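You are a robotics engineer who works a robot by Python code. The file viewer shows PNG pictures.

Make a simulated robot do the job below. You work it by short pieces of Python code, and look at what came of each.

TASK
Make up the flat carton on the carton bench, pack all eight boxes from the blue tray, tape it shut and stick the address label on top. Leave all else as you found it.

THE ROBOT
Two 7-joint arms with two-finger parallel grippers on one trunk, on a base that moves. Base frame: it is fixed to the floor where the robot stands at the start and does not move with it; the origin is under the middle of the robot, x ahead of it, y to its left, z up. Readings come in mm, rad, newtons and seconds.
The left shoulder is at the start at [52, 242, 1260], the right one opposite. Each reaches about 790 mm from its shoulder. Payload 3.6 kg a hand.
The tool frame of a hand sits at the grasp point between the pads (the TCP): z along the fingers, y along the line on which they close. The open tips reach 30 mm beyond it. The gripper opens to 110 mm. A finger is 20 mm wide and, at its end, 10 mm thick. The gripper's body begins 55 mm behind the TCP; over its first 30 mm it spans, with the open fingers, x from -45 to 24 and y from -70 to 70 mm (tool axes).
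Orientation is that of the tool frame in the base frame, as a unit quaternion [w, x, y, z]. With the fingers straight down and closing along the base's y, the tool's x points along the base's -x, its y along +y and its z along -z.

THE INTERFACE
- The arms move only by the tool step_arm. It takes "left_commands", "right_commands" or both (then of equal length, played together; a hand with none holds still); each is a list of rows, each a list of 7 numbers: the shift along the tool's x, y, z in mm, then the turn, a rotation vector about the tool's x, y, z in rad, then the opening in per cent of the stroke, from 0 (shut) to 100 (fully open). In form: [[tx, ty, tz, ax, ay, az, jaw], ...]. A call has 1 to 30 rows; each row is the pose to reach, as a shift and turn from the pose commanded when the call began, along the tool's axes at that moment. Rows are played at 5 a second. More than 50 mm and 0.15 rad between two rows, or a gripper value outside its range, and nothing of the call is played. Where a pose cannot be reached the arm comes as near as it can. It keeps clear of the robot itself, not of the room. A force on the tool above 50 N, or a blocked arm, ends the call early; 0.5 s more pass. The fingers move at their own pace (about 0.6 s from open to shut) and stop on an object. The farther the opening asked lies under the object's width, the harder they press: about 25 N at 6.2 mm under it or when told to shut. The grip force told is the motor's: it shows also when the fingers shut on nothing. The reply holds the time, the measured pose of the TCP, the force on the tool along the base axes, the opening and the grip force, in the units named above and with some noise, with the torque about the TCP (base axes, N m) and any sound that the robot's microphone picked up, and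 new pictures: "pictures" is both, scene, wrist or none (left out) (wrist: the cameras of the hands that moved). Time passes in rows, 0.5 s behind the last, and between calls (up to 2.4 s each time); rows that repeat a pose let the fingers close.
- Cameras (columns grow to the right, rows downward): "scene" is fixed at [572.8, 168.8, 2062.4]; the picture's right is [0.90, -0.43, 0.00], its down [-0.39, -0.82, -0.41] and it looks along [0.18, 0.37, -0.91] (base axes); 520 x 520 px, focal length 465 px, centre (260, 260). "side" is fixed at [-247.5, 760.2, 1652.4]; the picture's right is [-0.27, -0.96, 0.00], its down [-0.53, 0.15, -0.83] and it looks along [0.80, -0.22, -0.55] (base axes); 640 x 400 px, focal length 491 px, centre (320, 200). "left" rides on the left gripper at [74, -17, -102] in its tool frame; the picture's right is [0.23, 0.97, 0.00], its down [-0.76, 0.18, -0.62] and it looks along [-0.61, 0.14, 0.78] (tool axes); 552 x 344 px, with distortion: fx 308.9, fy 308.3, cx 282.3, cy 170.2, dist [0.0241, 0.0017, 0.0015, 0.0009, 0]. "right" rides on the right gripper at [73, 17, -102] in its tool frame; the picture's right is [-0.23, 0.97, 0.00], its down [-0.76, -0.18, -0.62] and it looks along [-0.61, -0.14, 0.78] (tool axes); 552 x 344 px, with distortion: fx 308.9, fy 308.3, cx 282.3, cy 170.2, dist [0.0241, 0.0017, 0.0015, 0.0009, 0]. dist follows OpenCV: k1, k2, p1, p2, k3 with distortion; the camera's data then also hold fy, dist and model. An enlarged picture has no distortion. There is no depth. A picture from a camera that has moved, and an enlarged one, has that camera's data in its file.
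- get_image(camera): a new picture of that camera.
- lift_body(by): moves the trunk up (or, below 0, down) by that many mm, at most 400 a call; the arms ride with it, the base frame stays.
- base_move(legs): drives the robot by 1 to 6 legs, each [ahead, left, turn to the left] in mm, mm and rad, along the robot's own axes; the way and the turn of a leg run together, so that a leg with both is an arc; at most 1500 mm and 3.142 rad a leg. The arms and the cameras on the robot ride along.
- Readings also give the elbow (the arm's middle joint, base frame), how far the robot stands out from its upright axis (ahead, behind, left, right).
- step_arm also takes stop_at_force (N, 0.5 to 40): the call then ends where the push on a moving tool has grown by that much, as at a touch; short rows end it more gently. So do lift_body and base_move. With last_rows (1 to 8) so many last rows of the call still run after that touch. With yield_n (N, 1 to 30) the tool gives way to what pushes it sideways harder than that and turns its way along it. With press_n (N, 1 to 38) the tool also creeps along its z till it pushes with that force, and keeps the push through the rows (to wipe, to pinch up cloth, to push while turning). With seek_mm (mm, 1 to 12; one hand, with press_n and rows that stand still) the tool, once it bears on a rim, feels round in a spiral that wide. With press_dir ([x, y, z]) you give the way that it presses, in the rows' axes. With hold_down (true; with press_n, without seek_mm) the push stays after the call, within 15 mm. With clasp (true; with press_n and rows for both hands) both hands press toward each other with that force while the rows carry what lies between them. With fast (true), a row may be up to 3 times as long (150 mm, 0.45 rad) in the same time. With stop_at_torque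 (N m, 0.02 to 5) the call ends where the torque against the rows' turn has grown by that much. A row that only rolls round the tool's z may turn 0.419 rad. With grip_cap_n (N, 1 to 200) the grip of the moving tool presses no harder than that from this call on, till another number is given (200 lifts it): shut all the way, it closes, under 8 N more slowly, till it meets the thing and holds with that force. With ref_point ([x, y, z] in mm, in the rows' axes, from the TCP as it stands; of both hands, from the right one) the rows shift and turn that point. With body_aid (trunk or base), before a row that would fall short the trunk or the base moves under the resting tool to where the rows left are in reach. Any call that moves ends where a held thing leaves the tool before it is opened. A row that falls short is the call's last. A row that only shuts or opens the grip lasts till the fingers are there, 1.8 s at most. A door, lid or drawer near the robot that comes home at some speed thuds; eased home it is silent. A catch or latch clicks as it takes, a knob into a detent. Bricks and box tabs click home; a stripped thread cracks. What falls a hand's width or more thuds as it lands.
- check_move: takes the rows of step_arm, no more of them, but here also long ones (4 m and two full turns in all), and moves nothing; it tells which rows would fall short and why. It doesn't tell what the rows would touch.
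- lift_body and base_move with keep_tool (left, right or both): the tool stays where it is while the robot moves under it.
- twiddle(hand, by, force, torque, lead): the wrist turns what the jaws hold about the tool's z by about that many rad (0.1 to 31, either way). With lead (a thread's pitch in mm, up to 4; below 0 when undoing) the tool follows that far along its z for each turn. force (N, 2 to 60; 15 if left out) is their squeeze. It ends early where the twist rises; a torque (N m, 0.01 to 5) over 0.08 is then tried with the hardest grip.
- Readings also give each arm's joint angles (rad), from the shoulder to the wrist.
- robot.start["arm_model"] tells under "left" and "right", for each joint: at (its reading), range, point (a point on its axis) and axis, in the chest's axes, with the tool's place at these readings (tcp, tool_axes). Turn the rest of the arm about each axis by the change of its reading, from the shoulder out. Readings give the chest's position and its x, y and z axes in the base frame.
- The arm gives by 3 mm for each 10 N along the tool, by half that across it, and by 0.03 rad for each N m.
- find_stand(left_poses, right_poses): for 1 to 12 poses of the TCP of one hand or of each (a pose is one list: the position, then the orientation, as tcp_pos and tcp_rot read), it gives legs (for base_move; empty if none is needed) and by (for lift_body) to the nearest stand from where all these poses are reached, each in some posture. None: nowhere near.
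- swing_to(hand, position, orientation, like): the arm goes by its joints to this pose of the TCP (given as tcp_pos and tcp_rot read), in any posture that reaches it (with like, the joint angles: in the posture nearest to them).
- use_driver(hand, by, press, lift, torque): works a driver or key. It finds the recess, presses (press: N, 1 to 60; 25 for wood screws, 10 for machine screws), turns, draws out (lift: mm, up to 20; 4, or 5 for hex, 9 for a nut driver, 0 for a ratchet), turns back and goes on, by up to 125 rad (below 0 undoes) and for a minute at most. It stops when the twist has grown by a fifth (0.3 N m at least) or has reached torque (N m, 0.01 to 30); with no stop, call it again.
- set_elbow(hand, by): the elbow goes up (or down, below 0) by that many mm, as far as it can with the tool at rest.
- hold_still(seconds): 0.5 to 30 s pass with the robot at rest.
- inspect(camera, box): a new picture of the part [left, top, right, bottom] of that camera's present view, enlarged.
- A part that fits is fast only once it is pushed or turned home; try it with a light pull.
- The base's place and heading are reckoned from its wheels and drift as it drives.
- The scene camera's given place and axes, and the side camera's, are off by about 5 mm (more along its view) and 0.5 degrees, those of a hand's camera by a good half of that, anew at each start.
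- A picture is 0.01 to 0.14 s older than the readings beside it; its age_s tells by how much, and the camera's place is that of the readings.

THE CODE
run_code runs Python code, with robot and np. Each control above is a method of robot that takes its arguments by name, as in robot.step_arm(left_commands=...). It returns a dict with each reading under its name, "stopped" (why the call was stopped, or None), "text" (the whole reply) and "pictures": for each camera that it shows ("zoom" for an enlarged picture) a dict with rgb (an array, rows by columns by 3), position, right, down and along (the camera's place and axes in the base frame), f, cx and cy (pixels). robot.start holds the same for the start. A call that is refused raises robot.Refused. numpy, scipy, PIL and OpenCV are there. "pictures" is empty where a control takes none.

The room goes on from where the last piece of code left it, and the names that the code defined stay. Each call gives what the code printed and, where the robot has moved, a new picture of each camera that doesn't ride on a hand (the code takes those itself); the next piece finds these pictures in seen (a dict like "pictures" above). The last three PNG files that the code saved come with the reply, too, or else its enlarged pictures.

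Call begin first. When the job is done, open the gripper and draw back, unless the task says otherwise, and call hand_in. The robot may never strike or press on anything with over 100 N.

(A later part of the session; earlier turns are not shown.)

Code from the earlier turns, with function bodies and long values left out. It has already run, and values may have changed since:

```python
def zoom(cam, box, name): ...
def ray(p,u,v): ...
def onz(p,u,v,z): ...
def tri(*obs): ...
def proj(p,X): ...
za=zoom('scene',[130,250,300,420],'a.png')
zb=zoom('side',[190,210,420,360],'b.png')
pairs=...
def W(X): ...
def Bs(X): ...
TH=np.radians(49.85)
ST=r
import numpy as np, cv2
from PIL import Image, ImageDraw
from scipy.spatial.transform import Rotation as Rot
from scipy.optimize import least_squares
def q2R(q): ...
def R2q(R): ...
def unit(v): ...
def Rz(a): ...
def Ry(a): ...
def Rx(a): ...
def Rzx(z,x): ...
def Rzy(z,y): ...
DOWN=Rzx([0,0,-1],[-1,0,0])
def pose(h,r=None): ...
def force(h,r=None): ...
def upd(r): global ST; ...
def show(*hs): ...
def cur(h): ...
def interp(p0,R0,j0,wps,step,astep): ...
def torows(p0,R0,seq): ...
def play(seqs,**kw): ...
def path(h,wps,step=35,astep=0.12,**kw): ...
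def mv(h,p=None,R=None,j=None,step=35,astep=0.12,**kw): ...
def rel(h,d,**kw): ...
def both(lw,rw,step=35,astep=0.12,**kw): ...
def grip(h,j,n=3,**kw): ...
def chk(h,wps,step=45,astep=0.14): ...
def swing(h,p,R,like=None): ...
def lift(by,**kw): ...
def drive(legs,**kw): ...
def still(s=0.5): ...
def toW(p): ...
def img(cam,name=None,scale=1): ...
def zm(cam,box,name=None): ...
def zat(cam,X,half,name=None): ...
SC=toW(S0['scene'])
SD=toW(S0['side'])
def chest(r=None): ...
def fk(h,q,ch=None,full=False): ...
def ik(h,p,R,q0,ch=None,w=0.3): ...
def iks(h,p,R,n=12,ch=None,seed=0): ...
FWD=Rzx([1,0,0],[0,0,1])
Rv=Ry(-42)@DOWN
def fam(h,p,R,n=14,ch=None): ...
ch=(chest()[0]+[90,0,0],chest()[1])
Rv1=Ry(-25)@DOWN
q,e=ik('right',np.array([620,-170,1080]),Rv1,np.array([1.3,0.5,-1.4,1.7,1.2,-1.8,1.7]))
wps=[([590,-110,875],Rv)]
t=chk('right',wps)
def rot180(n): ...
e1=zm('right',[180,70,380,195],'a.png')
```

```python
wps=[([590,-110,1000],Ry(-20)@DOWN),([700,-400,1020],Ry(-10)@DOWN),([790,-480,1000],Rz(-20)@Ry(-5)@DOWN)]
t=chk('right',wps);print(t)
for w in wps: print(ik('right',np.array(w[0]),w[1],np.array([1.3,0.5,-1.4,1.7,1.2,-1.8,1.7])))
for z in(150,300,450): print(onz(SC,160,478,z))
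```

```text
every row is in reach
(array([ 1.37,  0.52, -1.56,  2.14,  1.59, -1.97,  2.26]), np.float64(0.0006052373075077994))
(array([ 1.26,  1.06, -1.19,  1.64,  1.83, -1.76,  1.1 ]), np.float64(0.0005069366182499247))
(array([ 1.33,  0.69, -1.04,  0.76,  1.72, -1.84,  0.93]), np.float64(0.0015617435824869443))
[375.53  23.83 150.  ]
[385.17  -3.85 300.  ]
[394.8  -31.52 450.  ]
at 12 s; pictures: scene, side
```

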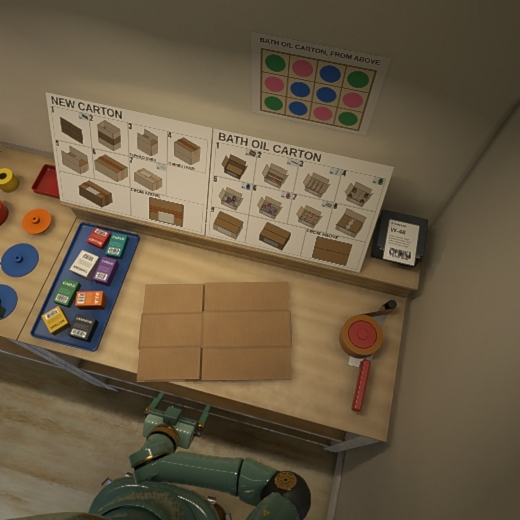

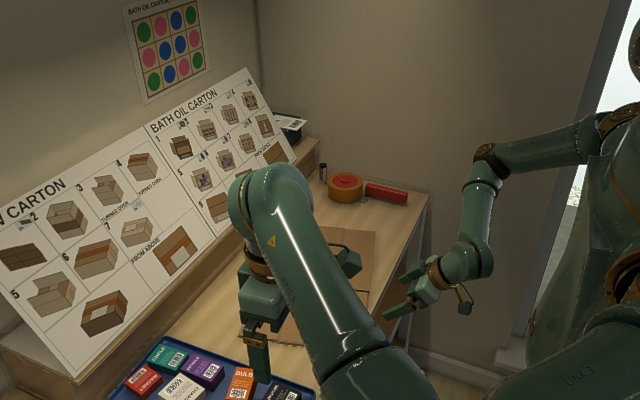

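```python
path('right',[([590,-110,1020],Ry(-15)@DOWN)])
drive([[120,25,-0.006]]);print(W([*ST['robot x, y, heading'][:2],0]),ST['robot x, y, heading'][2]-TH,ST['stands out'])
show()
path('right',[([790,-300,1020],Ry(-5)@DOWN)]);show('right')
path('right',[([830,-400,1010],Rz(-20)@Ry(-5)@DOWN)]);show('right')
pr=img('right','a.png',2)
```

```text
>> right joints allow a turn about the tool's z of: [0.698, -5.411]
[303.62  -2.13   0.  ] -0.0020466321191733305 [518.0, 304.0, 564.0, 429.0]
L p [ 770.8  338.6 1174.4] z [0.0, 0.0, -1.0] x [-0.997, -0.083, 0.0] F [-0.2 -0.6  0.4] T [-0.01  0.02  0.02] gap 109.9 g 0.1 elb [ 539.  490. 1283.] q [ 1.75  1.03 -1.36  1.7   2.54 -2.35  1.65]
R p [ 710.3  -85.7 1022. ] z [0.256, -0.005, -0.967] x [-0.967, -0.001, -0.256] F [-0.8  0.1 -0.1] T [-0.03 -0.01 -0.01] gap 109.9 g 0.1 elb [ 637. -374. 1198.] q [ 1.44  0.52 -1.52  2.1   1.77 -1.99  2.22]
  >> right joints allow a turn about the tool's z of: [1.571, -4.538]
R p [ 790.7 -299.9 1020.3] z [0.09, -0.0, -0.996] x [-0.996, 0.002, -0.09] F [-0.6  0.   0.3] T [ 0.   -0.04 -0.02] gap 109.9 g 0.1 elb [ 549. -483. 1207.] q [ 1.36  0.97 -1.33  1.78  1.93 -1.86  1.38]
  >> right joints allow a turn about the tool's z of: [1.571, -4.363]
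R p [ 828.8 -400.7 1011.2] z [0.079, -0.026, -0.997] x [-0.937, 0.34, -0.083] F [-0.3 -0.4  0.3] T [0.02 0.06 0.  ] gap 109.9 g 0.1 elb [ 539. -494. 1207.] q [ 1.34  1.01 -1.3   1.47  1.91 -1.8   1.36]
at 20 s; pictures: scene, side, a.png
```

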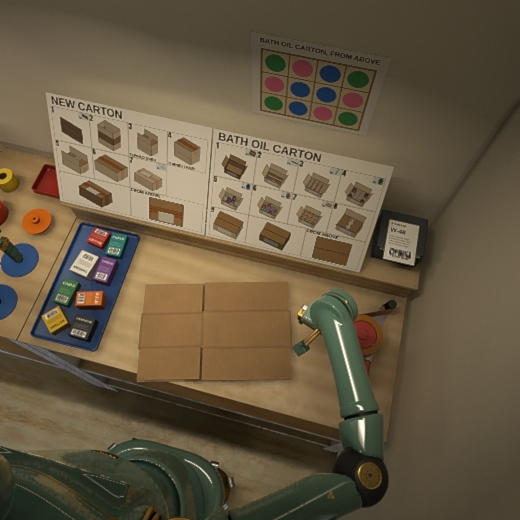

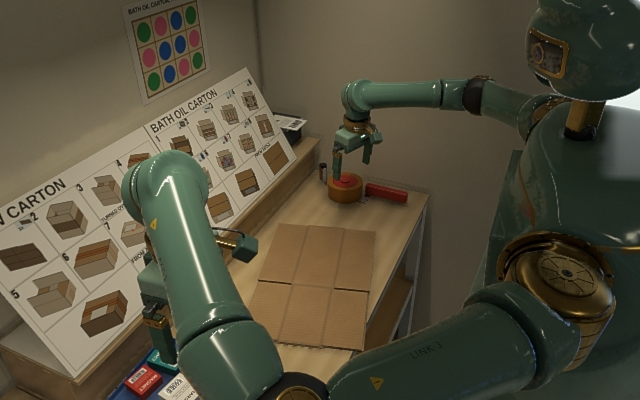

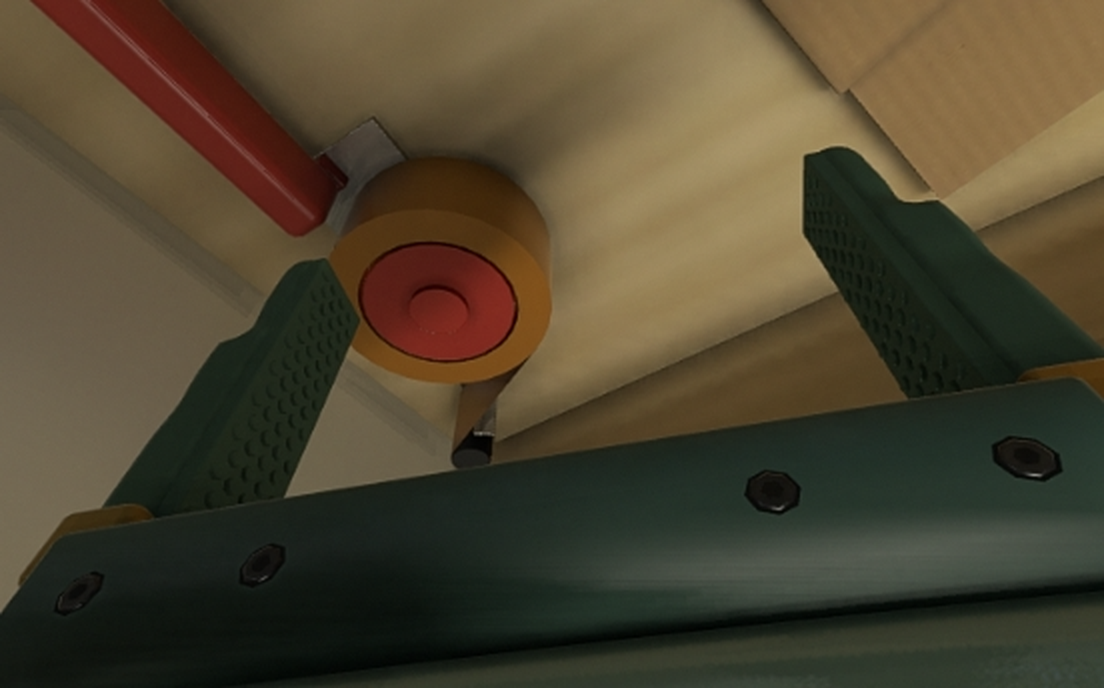

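```python
g1=zm('right',[140,40,340,240],'c.png')
wps=[([900,-470,1000],Rz(-70)@Ry(-5)@DOWN),([925,-495,975],Rz(-85)@Ry(-3)@DOWN)]
t=chk('right',wps);print(t)
if 'short' not in t:
    path('right',wps);show('right');pr=img('right','a.png',2)
    g2=zat('right',[965,-560,870],45,'b.png')
```

```text
right hand would fall short: row 9 (row 9: the arm is stretched; short by 20.0 mm and 0.122 rad; the last pose is in reach with the trunk moved by -50.0 mm; with body_aid the robot looks for a place from which the rows are in reach)
at 20 s; pictures: scene, side, c.png
```

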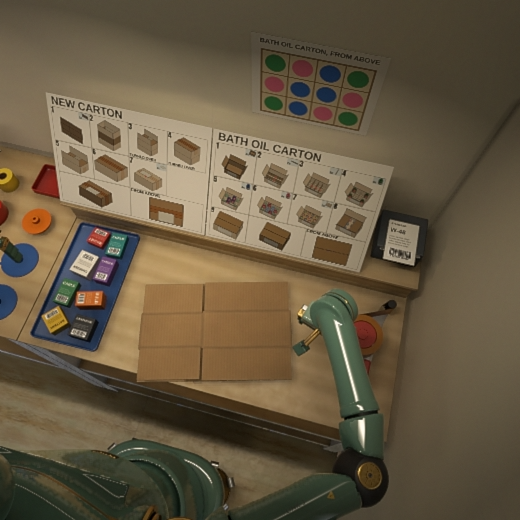

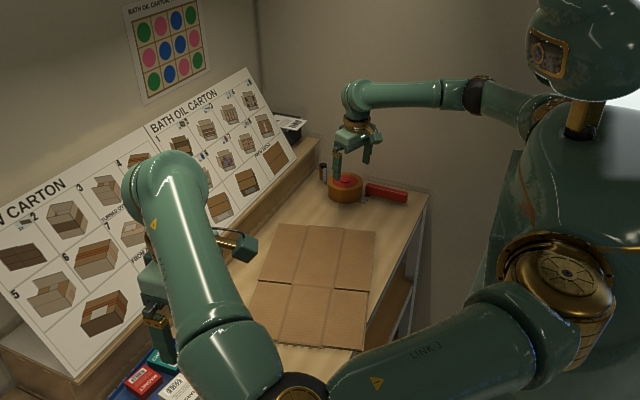

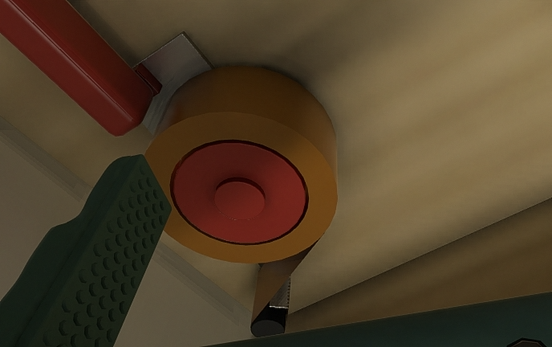

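```python
Rg=Rzx([0.25,-0.08,-0.96],[0,1,0])
wps=[([900,-460,1000],Rzx([0.2,-0.05,-0.96],[-0.4,1,0])),([945,-475,975],Rg)]
t=chk('right',wps);print(t)
if 'short' not in t:
    path('right',wps);show('right');pr=img('right','a.png',2)
    g2=zat('right',[965,-560,865],45,'b.png')
    g3=zat('right',[920,-540,865],100,'c.png')
```

```text
every row is in reach
  >> right joints allow a turn about the tool's z of: [1.047, -4.887]
R p [ 943.2 -475.6  974.8] z [0.251, -0.077, -0.965] x [0.026, 0.997, -0.073] F [0.4 0.  0.4] T [-0.02  0.01 -0.02] gap 109.9 g 0.0 elb [ 612. -413. 1191.] q [ 1.38  0.66 -1.25  0.61  1.67 -1.43  1.94]
at 22 s; pictures: scene, side, a.png, b.png, c.png
```

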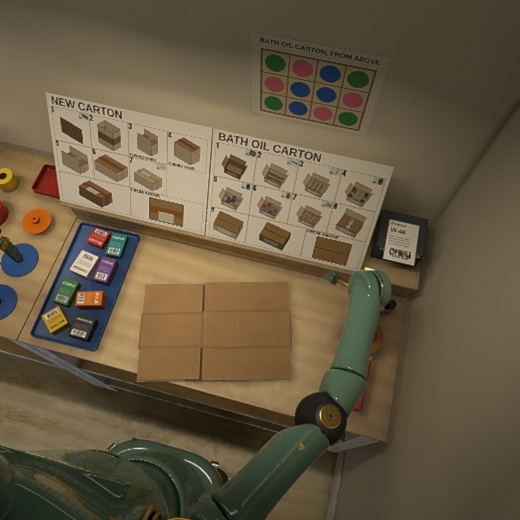

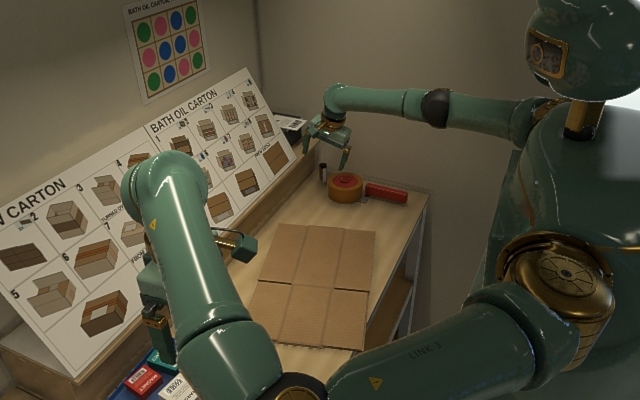

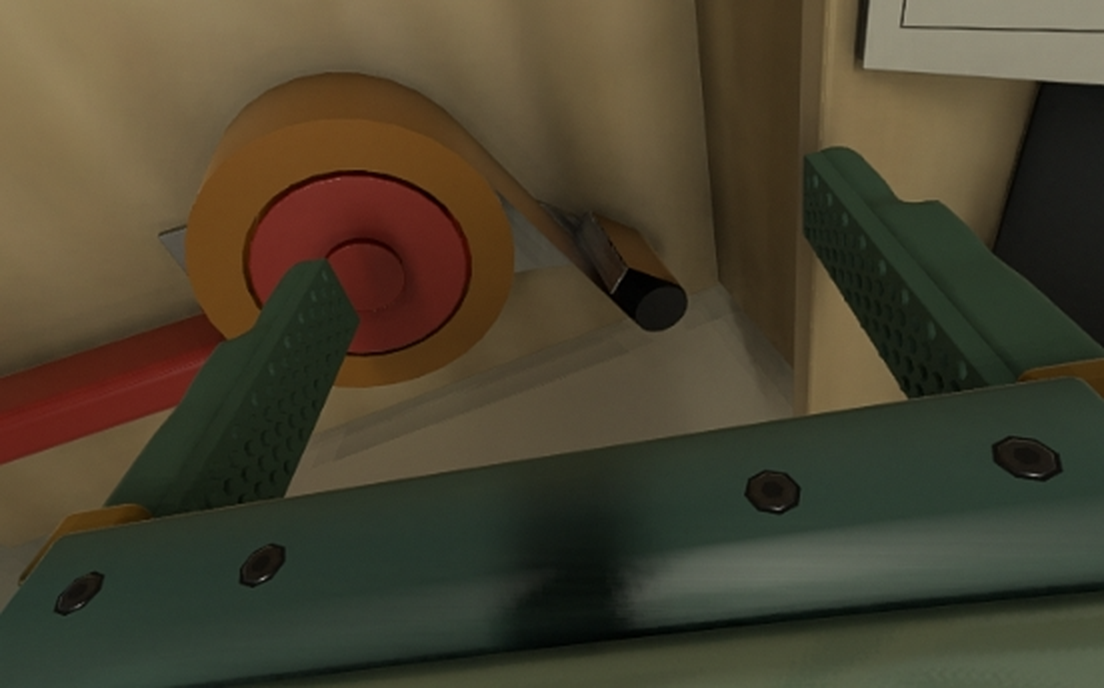

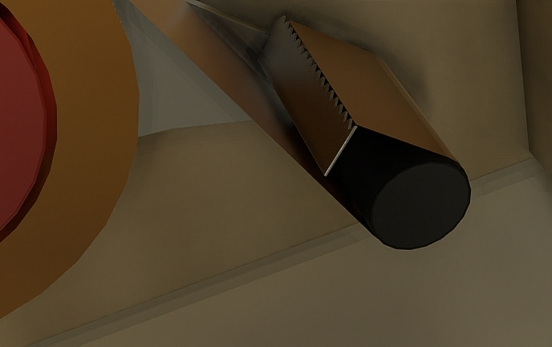

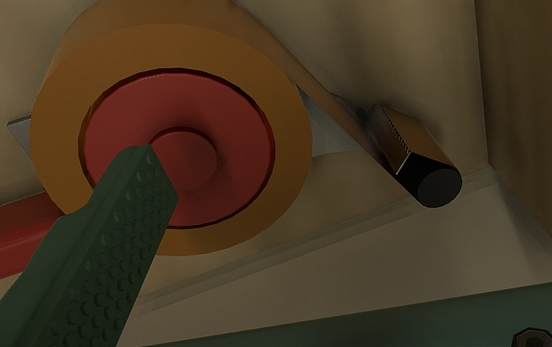

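```python
def s_(u,v): return (SC,377.5+(u-260)*90/520,335+(v-260)*90/520)
print('roller',tri((g2,421,206),(g1,268,327)),tri((g2,421,206),(g1,268,327),s_(347,81)))
print('hub',tri((g3,183,158),(g1,240,200)),tri((g3,183,158),(g1,240,200),s_(175,255)))
print('blade tip',tri((g2,356,125),(g1,289,308)))
print('plate corner',tri((g3,7,123),(g1,183,32)),tri((g3,7,123),(g1,183,32),s_(89,430)))
Xr=tri((g2,421,206),(g1,268,327))[0]
print('roller edges',[ (onz(g2,*uv,Xr[2])-Xr).round(1) for uv in((371,212),(470,198),(425,163),(416,249))])
for z in(Xr[2],Xr[2]-3,Xr[2]-6): print('blade',z,onz(g2,356,125,z)-Xr,onz(g2,326,175,z)-Xr,onz(g2,285,16,z-50)-Xr)
path('right',[([850,-350,1050],Rz(-20)@Ry(-10)@DOWN),([700,-250,1100],Ry(-10)@DOWN)]);show('right')
gs=zm('scene',[320,285,450,415],'a.png')
gd=zm('side',[305,150,420,222],'b.png')
```

```text
roller (array([ 993.29, -573.56,  875.08]), [0.9, 0.9]) (array([ 986.94, -570.2 ,  877.83]), [5.5, 2.6, 7.8])
hub (array([ 889.22, -508.11,  877.9 ]), [0.3, 0.3]) (array([ 885.6 , -508.93,  874.42]), [3.0, 4.9, 7.5])
blade tip (array([ 982.08, -545.32,  876.93]), [0.0, 0.0])
plate corner (array([ 813.96, -491.85,  823.29]), [0.1, 0.1]) (array([ 810.16, -493.51,  816.42]), [1.0, 5.2, 5.9])
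roller edges [array([-11.4,   2.4,   0. ]), array([11.8, -4.1,  0. ]), array([ 2.7, 10.4,  0. ]), array([ -2.8, -13.3,   0. ])]
blade 875.082546727481 [-10.79  26.83   0.  ] [-19.46  16.92   0.  ] [-10.91  27.04 -50.  ]
blade 872.082546727481 [-10.09  24.54  -3.  ] [-18.89  14.47  -3.  ] [-10.36  25.21 -53.  ]
blade 869.082546727481 [-9.39 22.24 -6.  ] [-18.33  12.02  -6.  ] [ -9.8   23.38 -56.  ]
  >> right joints allow a turn about the tool's z of: [1.222, -5.236]
R p [ 699.6 -251.5 1099.1] z [0.176, 0.001, -0.984] x [-0.984, 0.007, -0.176] F [0.7 0.4 0.5] T [-0.01  0.03 -0.01] gap 109.9 g 0.0 elb [ 530. -501. 1245.] q [ 1.54  1.07 -1.33  2.26  2.12 -2.02  1.84]
at 26 s; pictures: scene, side, a.png, b.png
```

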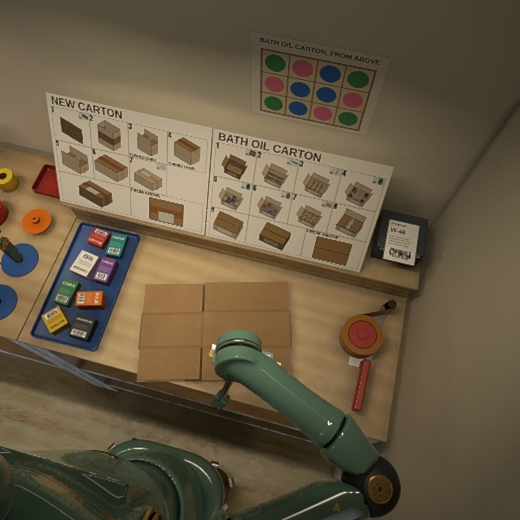

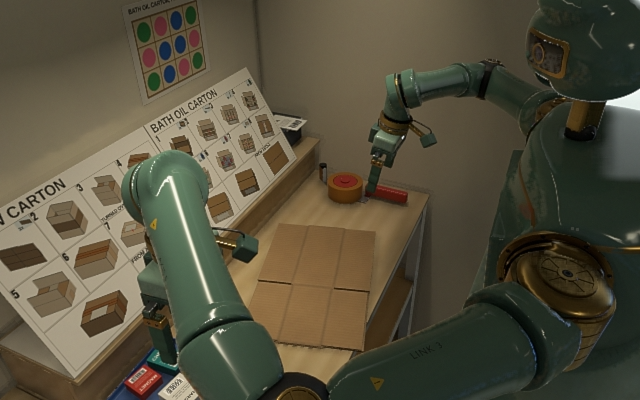

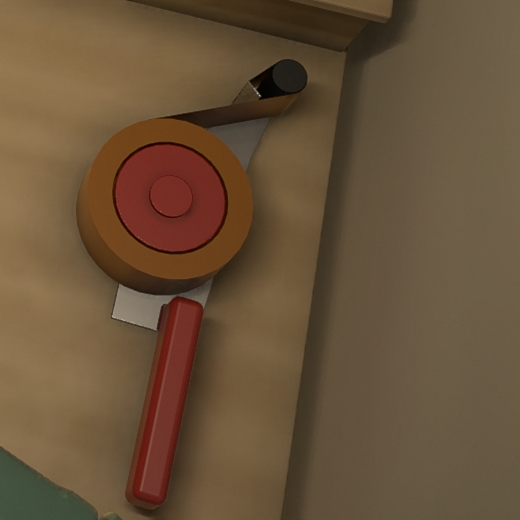

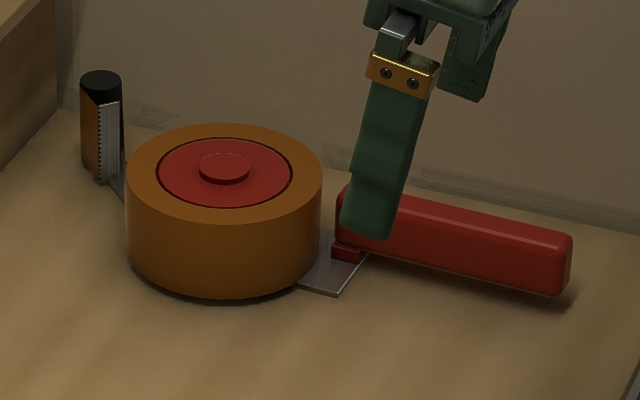

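```python
path('right',[([720,-420,950],DOWN,0),([720,-420,880],DOWN,0)]);show('right')
t1=zat('side',[720,-420,860],35,'a.png')
r=mv('right',[720,-420,835],step=3,stop_at_force=4);show('right');print(r['text'])
still(0.6);show('right')
t2=zat('side',[720,-420,850],35,'b.png')
pc=img('right','c.png',2)
rel('right',[0,0,60])
```

```text
>> right joints allow a turn about the tool's z of: [2.094, -3.84]
R p [ 719.1 -420.2  878.6] z [0.001, -0.003, -1.0] x [-1.0, 0.001, -0.001] F [-0.  -0.4 -0.5] T [ 0.06 -0.    0.03] gap 0.2 g 19.9 elb [ 471. -523. 1177.] q [ 1.    1.2  -1.34  1.67  1.7  -1.44  0.92]
  >> right joints allow a turn about the tool's z of: [2.094, -3.84]
  >> stopped in row 12 (right hand): the force on the tool changed by as much as was asked; the commanded pose now lies on the row's line, as far along as the tool got
STOPPED stopped in row 12 (right hand): the force on the tool changed by as much as was asked; the commanded pose now lies on the row's line, as far along as the tool got
R p [ 718.7 -419.7  850. ] z [0.001, -0.003, -1.0] x [-1.0, 0.001, -0.001] F [0.1 0.2 1.3] T [-0.02 -0.01  0.01] gap 0.2 g 19.3 elb [ 475. -519. 1165.] q [ 0.95  1.15 -1.35  1.61  1.64 -1.36  0.88]
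time_s: 31.4
left_tcp_pos: [238.2, 807.5, 1174.3]
left_tcp_rot: [0.0, -0.459, 0.888, 0.0]
left_ft_force: [-0.8, 0.8, 0.0]
left_torque: [-0.02, -0.01, -0.03]
left_finger_gap: 109.9
left_gripper_force: 0.1
left_joint angles: [1.752, 1.028, -1.358, 1.703, 2.538, -2.353, 1.651]
left_elbow: [-27.6, 727.8, 1282.9]
right_tcp_pos: [784.2, 278.7, 850.0]
right_tcp_rot: [0.001, -0.421, 0.907, -0.001]
right_ft_force: [-0.1, 0.2, 1.3]
right_torque: [0.0, -0.02, 0.01]
right_finger_gap: 0.2
right_gripper_force: 19.3
right_joint angles: [0.948, 1.154, -1.346, 1.609, 1.644, -1.363, 0.878]
right_elbow: [702.5, 28.6, 1165.0]
right joints allow a turn about the tool's z of: [2.094, -3.84]
trunk travel left (down, up): [-375.0, 389.0]
robot x, y, heading: [197.4, 230.6, 0.868]
stands out: [518.0, 304.0, 564.0, 581.0]
chest position: [218.5, 256.3, 1261.7]
chest axes: [[0.6411, 0.7623, -0.0894], [-0.7653, 0.6436, -0.0002], [0.0573, 0.0685, 0.996]]
stopped in row 12 (right hand): the force on the tool changed by as much as was asked; the commanded pose now lies on the row's line, as far along as the tool got
R p [ 718.6 -419.8  850. ] z [0.001, -0.003, -1.0] x [-1.0, 0.001, -0.001] F [2.1 1.2 1.2] T [ 0.   -0.04  0.  ] gap 0.2 g 19.3 elb [ 475. -519. 1165.] q [ 0.95  1.15 -1.35  1.61  1.64 -1.36  0.88]
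  >> right joints allow a turn about the tool's z of: [1.92, -3.84]
at 33 s; pictures: scene, side, a.png, b.png, c.png
```

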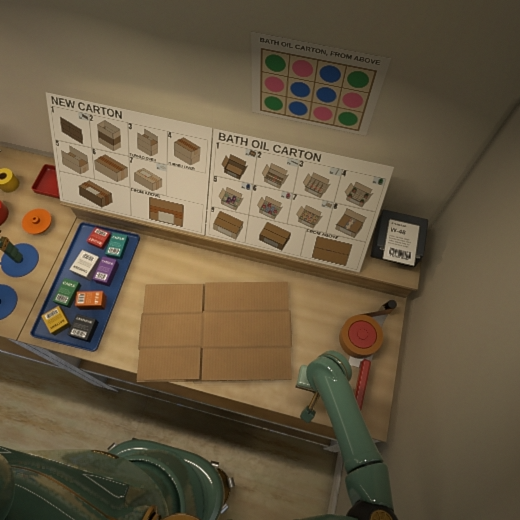

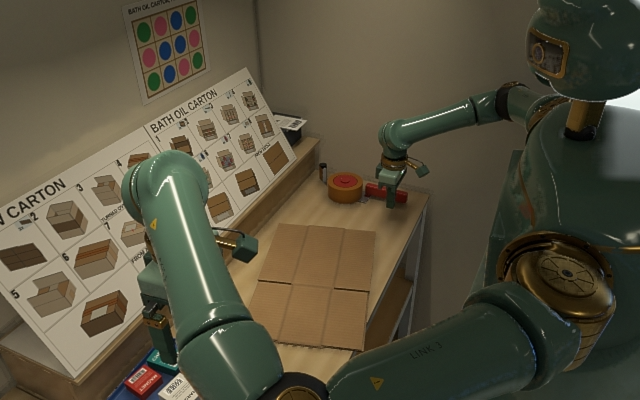

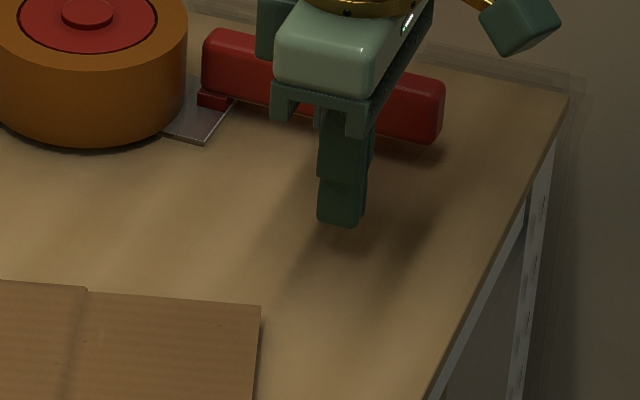

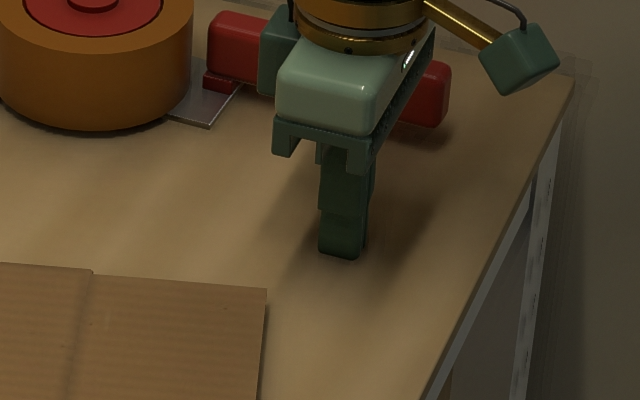

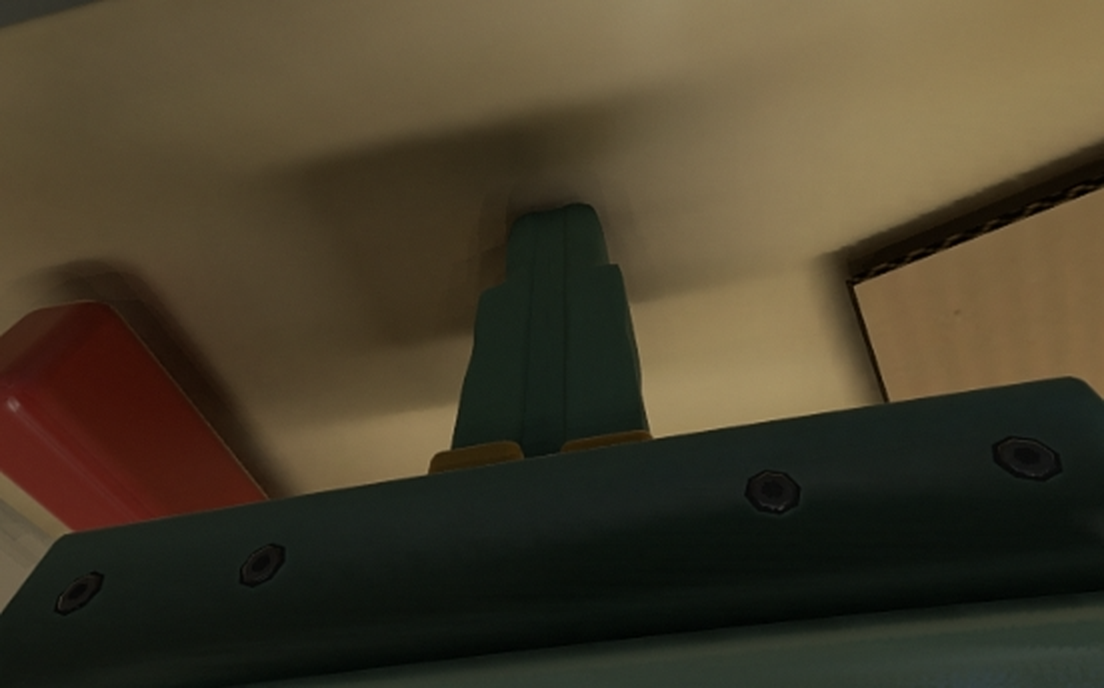

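```python
ZT=820.
VIEWS=[]
def grab(h):
    still(0.5)
    p=zm(h,[90,0,450,224]); p['cam']=h; p['tool']=pose(h); VIEWS.append(p); return p
import io,contextlib
def quiet_upd(r):
    global ST
    ST=dict(ST); ST.update(r)
    for line in r['text'].split('\n'):
        key=line.split(':')[0]
        if not (key.startswith('left_') or key.startswith('right_') or 'joints allow a turn' in key or key.startswith('stopped') or key in ('time_s','trunk travel left (down, up)','robot x, y, heading','stands out','chest position','chest axes')): print('  >>',line)
    return r
upd=quiet_upd
path('right',[([720,-380,1050],Ry(-10)@DOWN,100)])
for p,R in (([820,-330,1130],Ry(-28)@DOWN),([850,-150,1100],Rz(15)@Ry(-28)@DOWN),([780,-200,1000],Rz(25)@DOWN)):
    t=chk('right',[(p,R)])
    if 'short' in t: print(t);continue
    mv('right',p,R);grab('right');show('right')
mv('right',[700,-330,1100],Ry(-10)@DOWN)
for p,R in (([800,260,1120],Ry(-25)@DOWN),([820,250,1010],Ry(5)@DOWN),([740,250,1000],Ry(8)@DOWN),([830,300,1000],Rz(-80)@DOWN),([830,200,1000],Rz(60)@DOWN),([800,50,1090],Rz(-10)@Ry(-28)@DOWN)):
    t=chk('left',[(p,R)])
    if 'short' in t: print(t);continue
    mv('left',p,R);grab('left');show('left')
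def mosaic(ims,name,cols=3):
    h=max(i.shape[0] for i in ims);w=max(i.shape[1] for i in ims);rows=(len(ims)+cols-1)//cols
    M=np.zeros((h*rows,w*cols,3),np.uint8)
    for k,i in enumerate(ims): M[(k//cols)*h:(k//cols)*h+i.shape[0],(k%cols)*w:(k%cols)*w+i.shape[1]]=i
    Image.fromarray(M).save(name)
mosaic([v['rgb'] for v in VIEWS],'a.png')
```

```text
R p [ 821.  -332.3 1130.1] z [0.467, 0.0, -0.884] x [-0.884, 0.005, -0.467] F [-0.6  0.2 -0.3] T [-0.   -0.03 -0.04] gap 109.7 g 0.0 elb [ 516. -510. 1226.] q [ 1.38  1.11 -1.1   1.94  1.74 -1.78  1.33]
R p [ 849.7 -152.1 1102. ] z [0.452, 0.123, -0.884] x [-0.854, -0.228, -0.468] F [ 0.1 -0.7 -0.5] T [-0.02 -0.02  0.  ] gap 109.7 g 0.0 elb [ 616. -415. 1207.] q [ 1.42  0.66 -1.23  1.82  1.63 -1.78  1.38]
R p [ 780.5 -202.1 1001.3] z [-0.004, 0.001, -1.0] x [-0.906, -0.423, 0.003] F [-0.8 -0.3  0.2] T [ 0.03  0.03 -0.01] gap 109.7 g 0.0 elb [ 598. -427. 1189.] q [ 1.36  0.72 -1.38  1.74  1.99 -1.95  1.2 ]
L p [ 800.   259.7 1120.6] z [0.424, -0.006, -0.906] x [-0.906, 0.0, -0.424] F [-0.8 -0.  -0.3] T [ 0.01 -0.01  0.01] gap 109.9 g 0.1 elb [ 546.  484. 1227.] q [ 1.44  0.98 -1.18  2.03  1.79 -1.9   1.58]
L p [ 820.2  249.3 1010.4] z [-0.088, -0.003, -0.996] x [-0.996, 0.0, 0.088] F [-0.3  0.2 -0.8] T [ 0.04  0.   -0.02] gap 109.9 g 0.0 elb [ 603.  422. 1198.] q [ 1.4   0.71 -1.35  1.48  2.11 -2.04  1.42]
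L p [ 739.4  250.2 1001.2] z [-0.138, 0.001, -0.99] x [-0.99, 0.001, 0.138] F [-0.1 -1.3  0.1] T [-0.01  0.01  0.02] gap 109.9 g 0.1 elb [ 569.  461. 1195.] q [ 1.35  0.88 -1.38  1.82  2.15 -2.03  1.6 ]
L p [ 830.1  299.8 1001.2] z [-0.004, 0.0, -1.0] x [-0.174, 0.985, 0.001] F [-0.3  0.1  0.8] T [-0.01  0.01  0.  ] gap 109.9 g 0.0 elb [ 576.  436. 1160.] q [ 1.18  0.77 -1.04  1.48  1.95 -2.13 -0.07]
L p [ 830.5  200.3 1002.1] z [0.0, 0.0, -1.0] x [-0.501, -0.866, 0.0] F [ 0.   0.  -0.6] T [ 0.01 -0.02 -0.01] gap 109.9 g 0.1 elb [ 620.  398. 1202.] q [ 1.42  0.62 -1.43  1.49  1.99 -1.9   2.51]
L p [ 800.5   50.6 1093.6] z [0.464, -0.08, -0.882] x [-0.869, 0.151, -0.471] F [ 0.  -0.4 -1. ] T [-0.   -0.04  0.02] gap 109.9 g 0.0 elb [ 648.  343. 1213.] q [ 1.49  0.43 -1.36  1.9   1.63 -1.94  1.86]
at 59 s; pictures: scene, side, a.png
```

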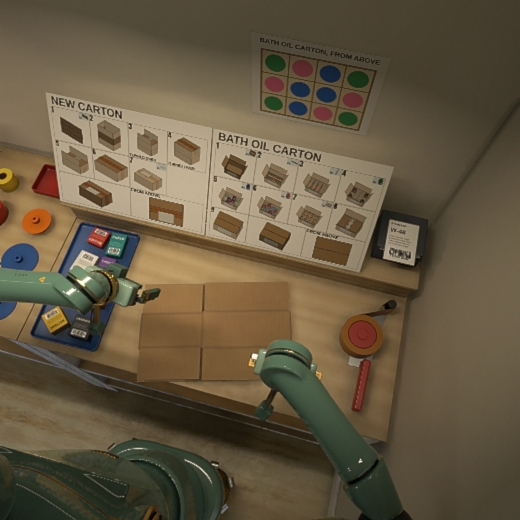

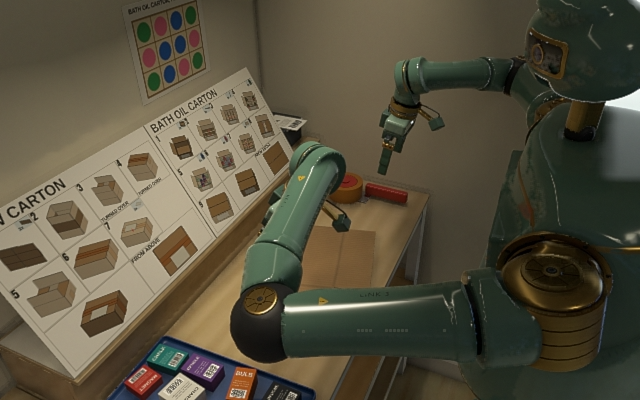

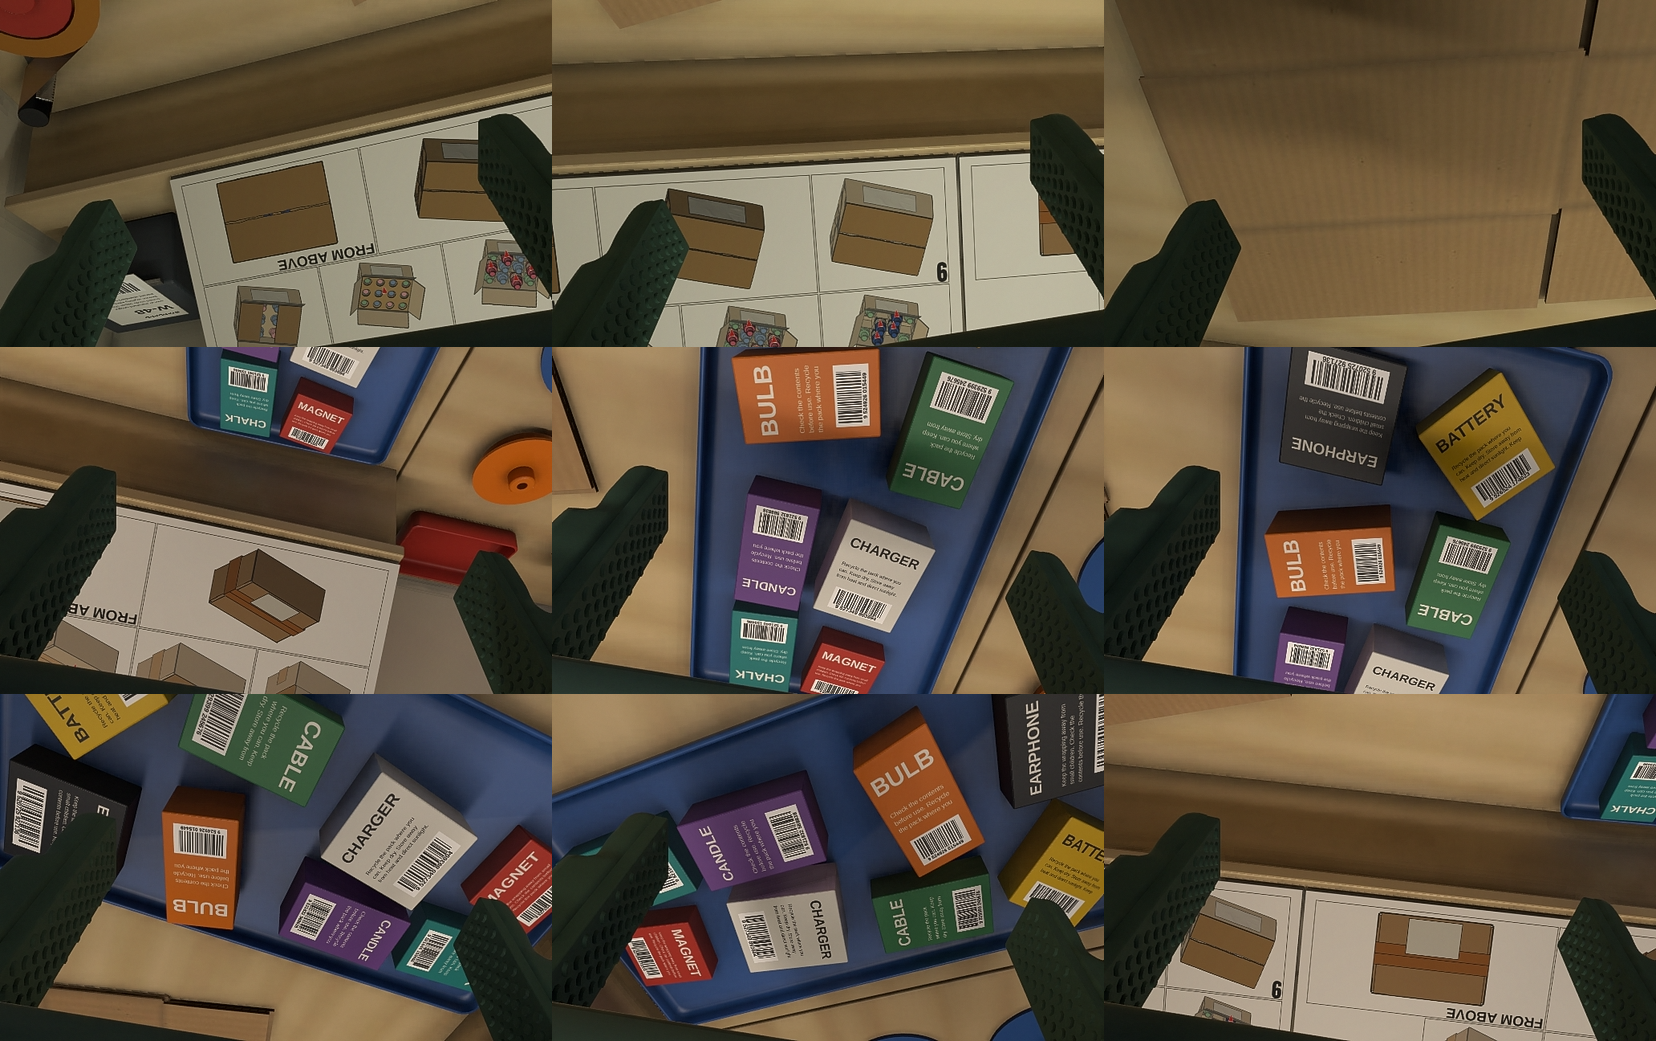

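```python
mv('left',[640,330,1100],Ry(-10)@DOWN)
mv('right',[600,-330,1100],Ry(-10)@DOWN)
FV=[]
for box in([25,215,145,335],[25,250,145,370],[50,140,180,270],[150,150,280,280],[250,170,380,300],[320,190,440,310],[45,90,175,220],[200,110,330,240]):
    p=zm('scene',box);p['cam']='scene';FV.append(p)
for box in([100,310,260,400],[200,320,330,400],[40,230,240,355],[140,140,310,246],[0,180,200,305],[150,80,320,186]):
    p=zm('side',box);p['cam']='side';FV.append(p)
mosaic([v['rgb'] for v in FV[8:]],'a.png')
mosaic([v['rgb'] for v in FV[:8]],'b.png',4)
```

```text
>> right hand out of reach, approached as far as the arm can: row 3 (row 3: joint 4 at its end (1 is at the shoulder); short by 13.0 mm and 0.0 rad)
  !! right off by 12.2 mm 0.008 rad
at 63 s; pictures: scene, side, a.png
```

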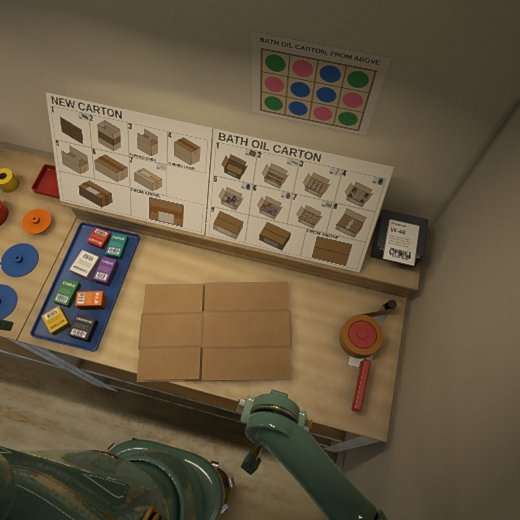

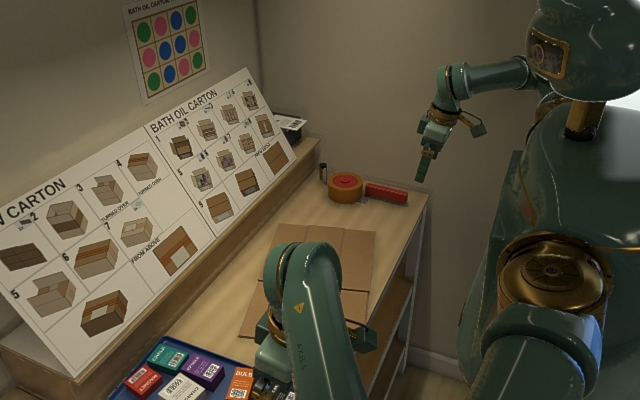

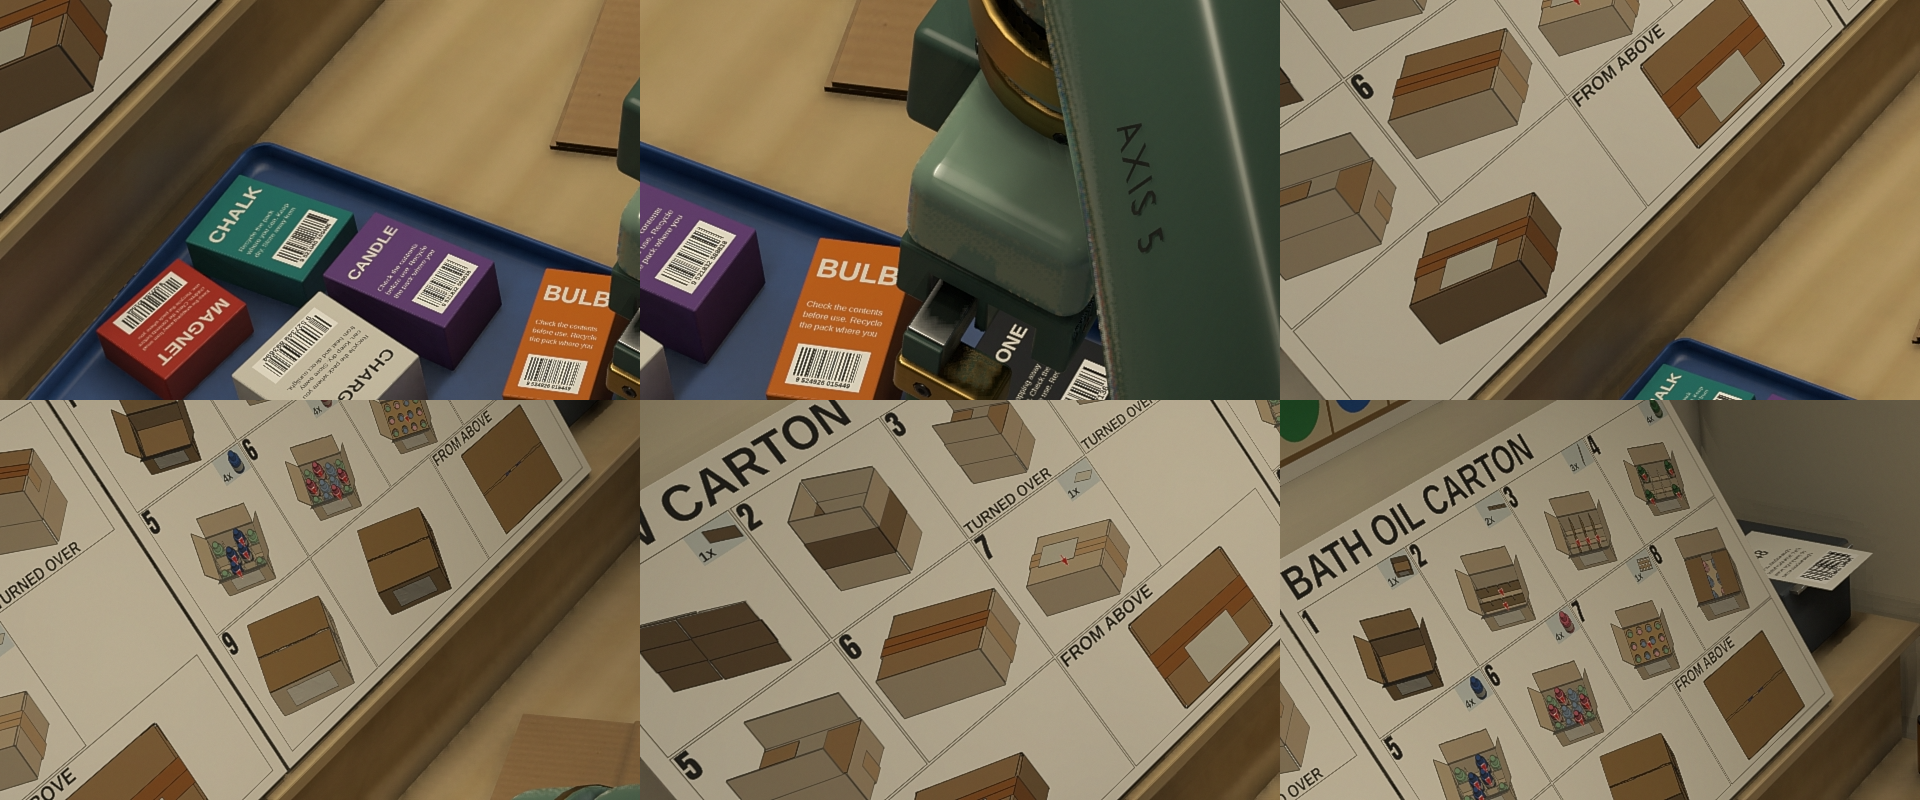

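```python
def s2(u,v): return (SC,135+(u-260)*130/520,197.5+(v-260)*130/520)
b1=tri(s2(318,258),(FV[10],1641-1280,68));b2=tri(s2(452,376),(FV[10],1784-1280,67));b3=tri(s2(318,347),(FV[10],1699-1280,148));print(b1,b2,b3)
def Hplane(p,O,e1,e2):
    K=np.array([[p['f'],0,p['cx']],[0,p.get('fy',p['f']),p['cy']],[0,0,1.]]);Rc=np.array([p['right'],p['down'],p['along']])
    return K@Rc@np.c_[e1,e2,np.array(O)-p['position']]
def rect(p,O,e1,e2,size):
    H=Hplane(p,O,e1,e2)
    im=cv2.warpPerspective(p['rgb'],H,size,flags=cv2.WARP_INVERSE_MAP|cv2.INTER_LINEAR)
    m=cv2.warpPerspective(np.full(p['rgb'].shape[:2],255,np.uint8),H,size,flags=cv2.WARP_INVERSE_MAP|cv2.INTER_NEAREST)
    return im,m,H
up=unit((b1[0]-b3[0])*[1,0,1]);print(up)
s=0.6
planes=[(np.array([1050,420,865.]),np.array([0,-s,0]),np.array([-s,0,0]),(520,700)),(b3[0]*[1,0,1]+[0,400,0]+up*330,np.array([0,-s,0]),-up*s,(1600,620))]
ALL=VIEWS+FV
sift=cv2.SIFT_create(contrastThreshold=0.02)
OBS=[]
for O,e1,e2,size in planes:
    feats=[]
    for p in ALL:
        im,m,H=rect(p,O,e1,e2,size)
        g=cv2.GaussianBlur(cv2.cvtColor(im,cv2.COLOR_RGB2GRAY),(0,0),0.9)
        kp,de=sift.detectAndCompute(g,cv2.erode(m,np.ones((15,15),np.uint8)))
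        xy=np.array([k.pt for k in kp]).reshape(-1,2)
        uv=cv2.perspectiveTransform(xy[None].astype(float),H)[0] if len(xy) else xy
        feats.append((xy,de,uv))
    for i in range(len(ALL)):
        for j in range(i+1,len(ALL)):
            if ALL[i]['cam']==ALL[j]['cam'] and ALL[i]['cam'] in('scene','side'): continue
            a,b=feats[i],feats[j]
            if len(a[0])<3 or len(b[0])<3: continue
            ms=[m for m,n in cv2.BFMatcher().knnMatch(a[1],b[1],k=2) if m.distance<0.65*n.distance and np.linalg.norm(a[0][m.queryIdx]-b[0][m.trainIdx])*s<40]
            if len(ms)>=4:
                for m in ms[::max(1,len(ms)//25)]: OBS.append((i,*a[2][m.queryIdx],j,*b[2][m.trainIdx],*a[0][m.queryIdx],size[0]))
import collections
print(len(OBS),collections.Counter((ALL[o[0]]['cam'],ALL[o[3]]['cam']) for o in OBS))
```

```text
(array([1054.81,  116.46, 1014.15]), [2.1, 2.1]) (array([1022.39,   22.45,  955.09]), [1.3, 1.3]) (array([1019.32,  116.31,  958.65]), [0.9, 0.9])
[0.54 0.   0.84]
2621 Counter({('left', 'scene'): 669, ('scene', 'side'): 630, ('left', 'side'): 529, ('left', 'left'): 376, ('right', 'scene'): 201, ('right', 'side'): 147, ('right', 'right'): 44, ('right', 'left'): 25})
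at 63 s; pictures: none, as the robot has not moved
```

```python
O_=np.array(OBS);I=O_[:,0].astype(int);J=O_[:,3].astype(int)
cams=['scene','side','left','right']
def corr(p,cam,c):
    # c: rotation (rad) and shift (mm) in the camera's own axes
    Rc=np.array([p['right'],p['down'],p['along']]).T
    U,_,Vt=np.linalg.svd(Rc);Rc=U@Vt
    R2=Rc@Rot.from_rotvec(c[:3]).as_matrix();q=dict(p)
    q['position']=p['position']+Rc@c[3:6];q['right'],q['down'],q['along']=R2.T
    return q
def rays(ps,idx,uv):
    o=np.array([p['position'] for p in ps])[idx];Rm=np.array([np.array([p['right'],p['down'],p['along']]).T for p in ps])[idx]
    k=np.array([[p['f'],p.get('fy',p['f']),p['cx'],p['cy']] for p in ps])[idx]
    d=np.einsum('nij,nj->ni',Rm,np.c_[(uv[:,0]-k[:,2])/k[:,0],(uv[:,1]-k[:,3])/k[:,1],np.ones(len(uv))])
    return o,d/np.linalg.norm(d,axis=1)[:,None]
nV=len(VIEWS)
def build(x):
    ps=[]
    for k,p in enumerate(ALL):
        ci=cams.index(p['cam']);q=corr(p,p['cam'],x[ci*6:ci*6+6])
        if k<nV: q=corr(q,None,x[24+k*6:30+k*6])
        ps.append(q)
    return ps
isB=O_[:,8]>1000
def pts_(x):
    ps=build(x);o1,d1=rays(ps,I,O_[:,1:3]);o2,d2=rays(ps,J,O_[:,4:6])
    n=np.cross(d1,d2);sn=np.linalg.norm(n,axis=1);n/=sn[:,None]
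    e=np.einsum('ni,ni->n',o2-o1,n)
    return ps,o1,d1,o2,d2,e
sig=np.r_[[0.009]*3,5,5,10,[0.009]*3,5,5,10,[0.005]*3,3,3,3,[0.005]*3,3,3,3,np.tile([0.002]*3+[0.5]*3,nV)]
def res(x):
    ps,o1,d1,o2,d2,e=pts_(x)
    # board points: both rays meet on the board plane
    a,b,c=x[-3:];nb=np.array([1,b,-0.64+c]);db=1020+a-0.64*958+c*958
    X1=o1+d1*((db-o1@nb)/(d1@nb))[:,None];X2=o2+d2*((db-o2@nb)/(d2@nb))[:,None]
    return np.r_[e[~isB]/0.5,((X1-X2)[isB]).ravel()/0.8,3*x[:-3]/sig]
x0=np.zeros(24+6*nV+3)
s1=least_squares(res,x0,loss='soft_l1',x_scale=np.r_[sig,5,0.01,0.01],max_nfev=40)
s1=least_squares(res,s1.x,loss='cauchy',x_scale=np.r_[sig,5,0.01,0.01],max_nfev=40)
print(np.median(np.abs(res(x0))),np.median(np.abs(s1.fun)))
np.set_printoptions(precision=4);print(s1.x[:24].reshape(4,6),s1.x[24:-3].reshape(-1,6),s1.x[-3:]);np.set_printoptions(precision=2)
CAL={c:s1.x[i*6:i*6+6] for i,c in enumerate(cams)}
SC2=corr(SC,'scene',CAL['scene']);SD2=corr(SD,'side',CAL['side'])
def s3(u,v): return (SC2,377.5+(u-260)*90/520,335+(v-260)*90/520)
c1,c2,c3=[corr(g,'right',CAL['right']) for g in(g1,g2,g3)]
print('roller',tri((c2,421,206),(c1,268,327)),tri((c2,421,206),(c1,268,327),s3(347,81)))
print('hub',tri((c3,183,158),(c1,240,200)),tri((c3,183,158),(c1,240,200),s3(175,255)))
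print('plate corner',tri((c3,7,123),(c1,183,32)),tri((c3,7,123),(c1,183,32),s3(89,430)))
za2=corr(toW(za),0,CAL['scene']);zb2=corr(toW(zb),0,CAL['side'])
for k,(a,b) in pairs.items(): print(k,tri((za2,*a),(zb2,*b)))
```

```text
3.6718861767301902 0.10678423175221496
[[ 0.0031  0.005  -0.0026 -5.6294 -4.7957  7.3515]
 [-0.0016 -0.0032  0.0112 -3.8895 -0.3764 -3.0492]
 [ 0.0008 -0.004  -0.0005 -0.404  -0.007   0.2155]
 [ 0.0007  0.0007  0.0023  3.8085 -0.9158 -0.1329]] [[ 0.      0.0003 -0.      0.0289 -0.0085 -0.0197]
 [ 0.0001 -0.0001  0.0001 -0.0216 -0.0054  1.743 ]
 [-0.     -0.      0.     -0.     -0.     -0.    ]
 [ 0.0001 -0.0002 -0.0007 -1.3222 -1.1251  0.0226]
 [ 0.     -0.0053  0.0001 -0.0698  0.0126  1.2201]
 [ 0.0001 -0.0002 -0.0006 -0.0898 -0.8929 -0.0428]
 [ 0.0002  0.0005 -0.      0.0696 -0.0158 -0.0461]
 [ 0.      0.0002  0.0003  0.1435  0.0005  0.0915]
 [-0.0004 -0.0039  0.0005 -0.0016  0.0654 -0.0267]] [10.7582 -0.0011  0.0624]
roller (array([ 998.13, -574.4 ,  872.04]), [2.8, 2.8]) (array([ 993.39, -569.5 ,  876.33]), [4.8, 2.1, 3.5])
hub (array([ 892.79, -508.41,  874.08]), [1.6, 1.6]) (array([ 891.17, -507.09,  874.31]), [3.0, 1.3, 3.3])
plate corner (array([ 816.21, -491.86,  818.08]), [1.7, 1.7]) (array([ 815.7 , -490.91,  818.19]), [2.6, 1.1, 1.9])
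farL (array([889.57, 106.82, 826.62]), [0.5, 0.5])
farR (array([ 998.1 , -281.31,  833.53]), [0.1, 0.1])
nearR (array([ 735.65, -353.38,  835.02]), [0.4, 0.4])
slot_far_in (array([851.69, -76.81, 835.46]), [0.6, 0.6])
slot_near_in (array([ 756.12, -102.57,  835.72]), [0.3, 0.3])
slot_far_out (array([932.48, -53.42, 836.97]), [0.1, 0.1])
bodyRfar (array([ 916.42, -306.92,  834.14]), [0.8, 0.8])
bodyRnear (array([ 817.53, -333.44,  835.01]), [0.9, 0.9])
bodyLfar (array([805.76,  86.96, 827.08]), [0.4, 0.4])
bodyLnear (array([711.8 ,  60.83, 827.67]), [1.2, 1.2])
at 63 s; pictures: none, as the robot has not moved
```

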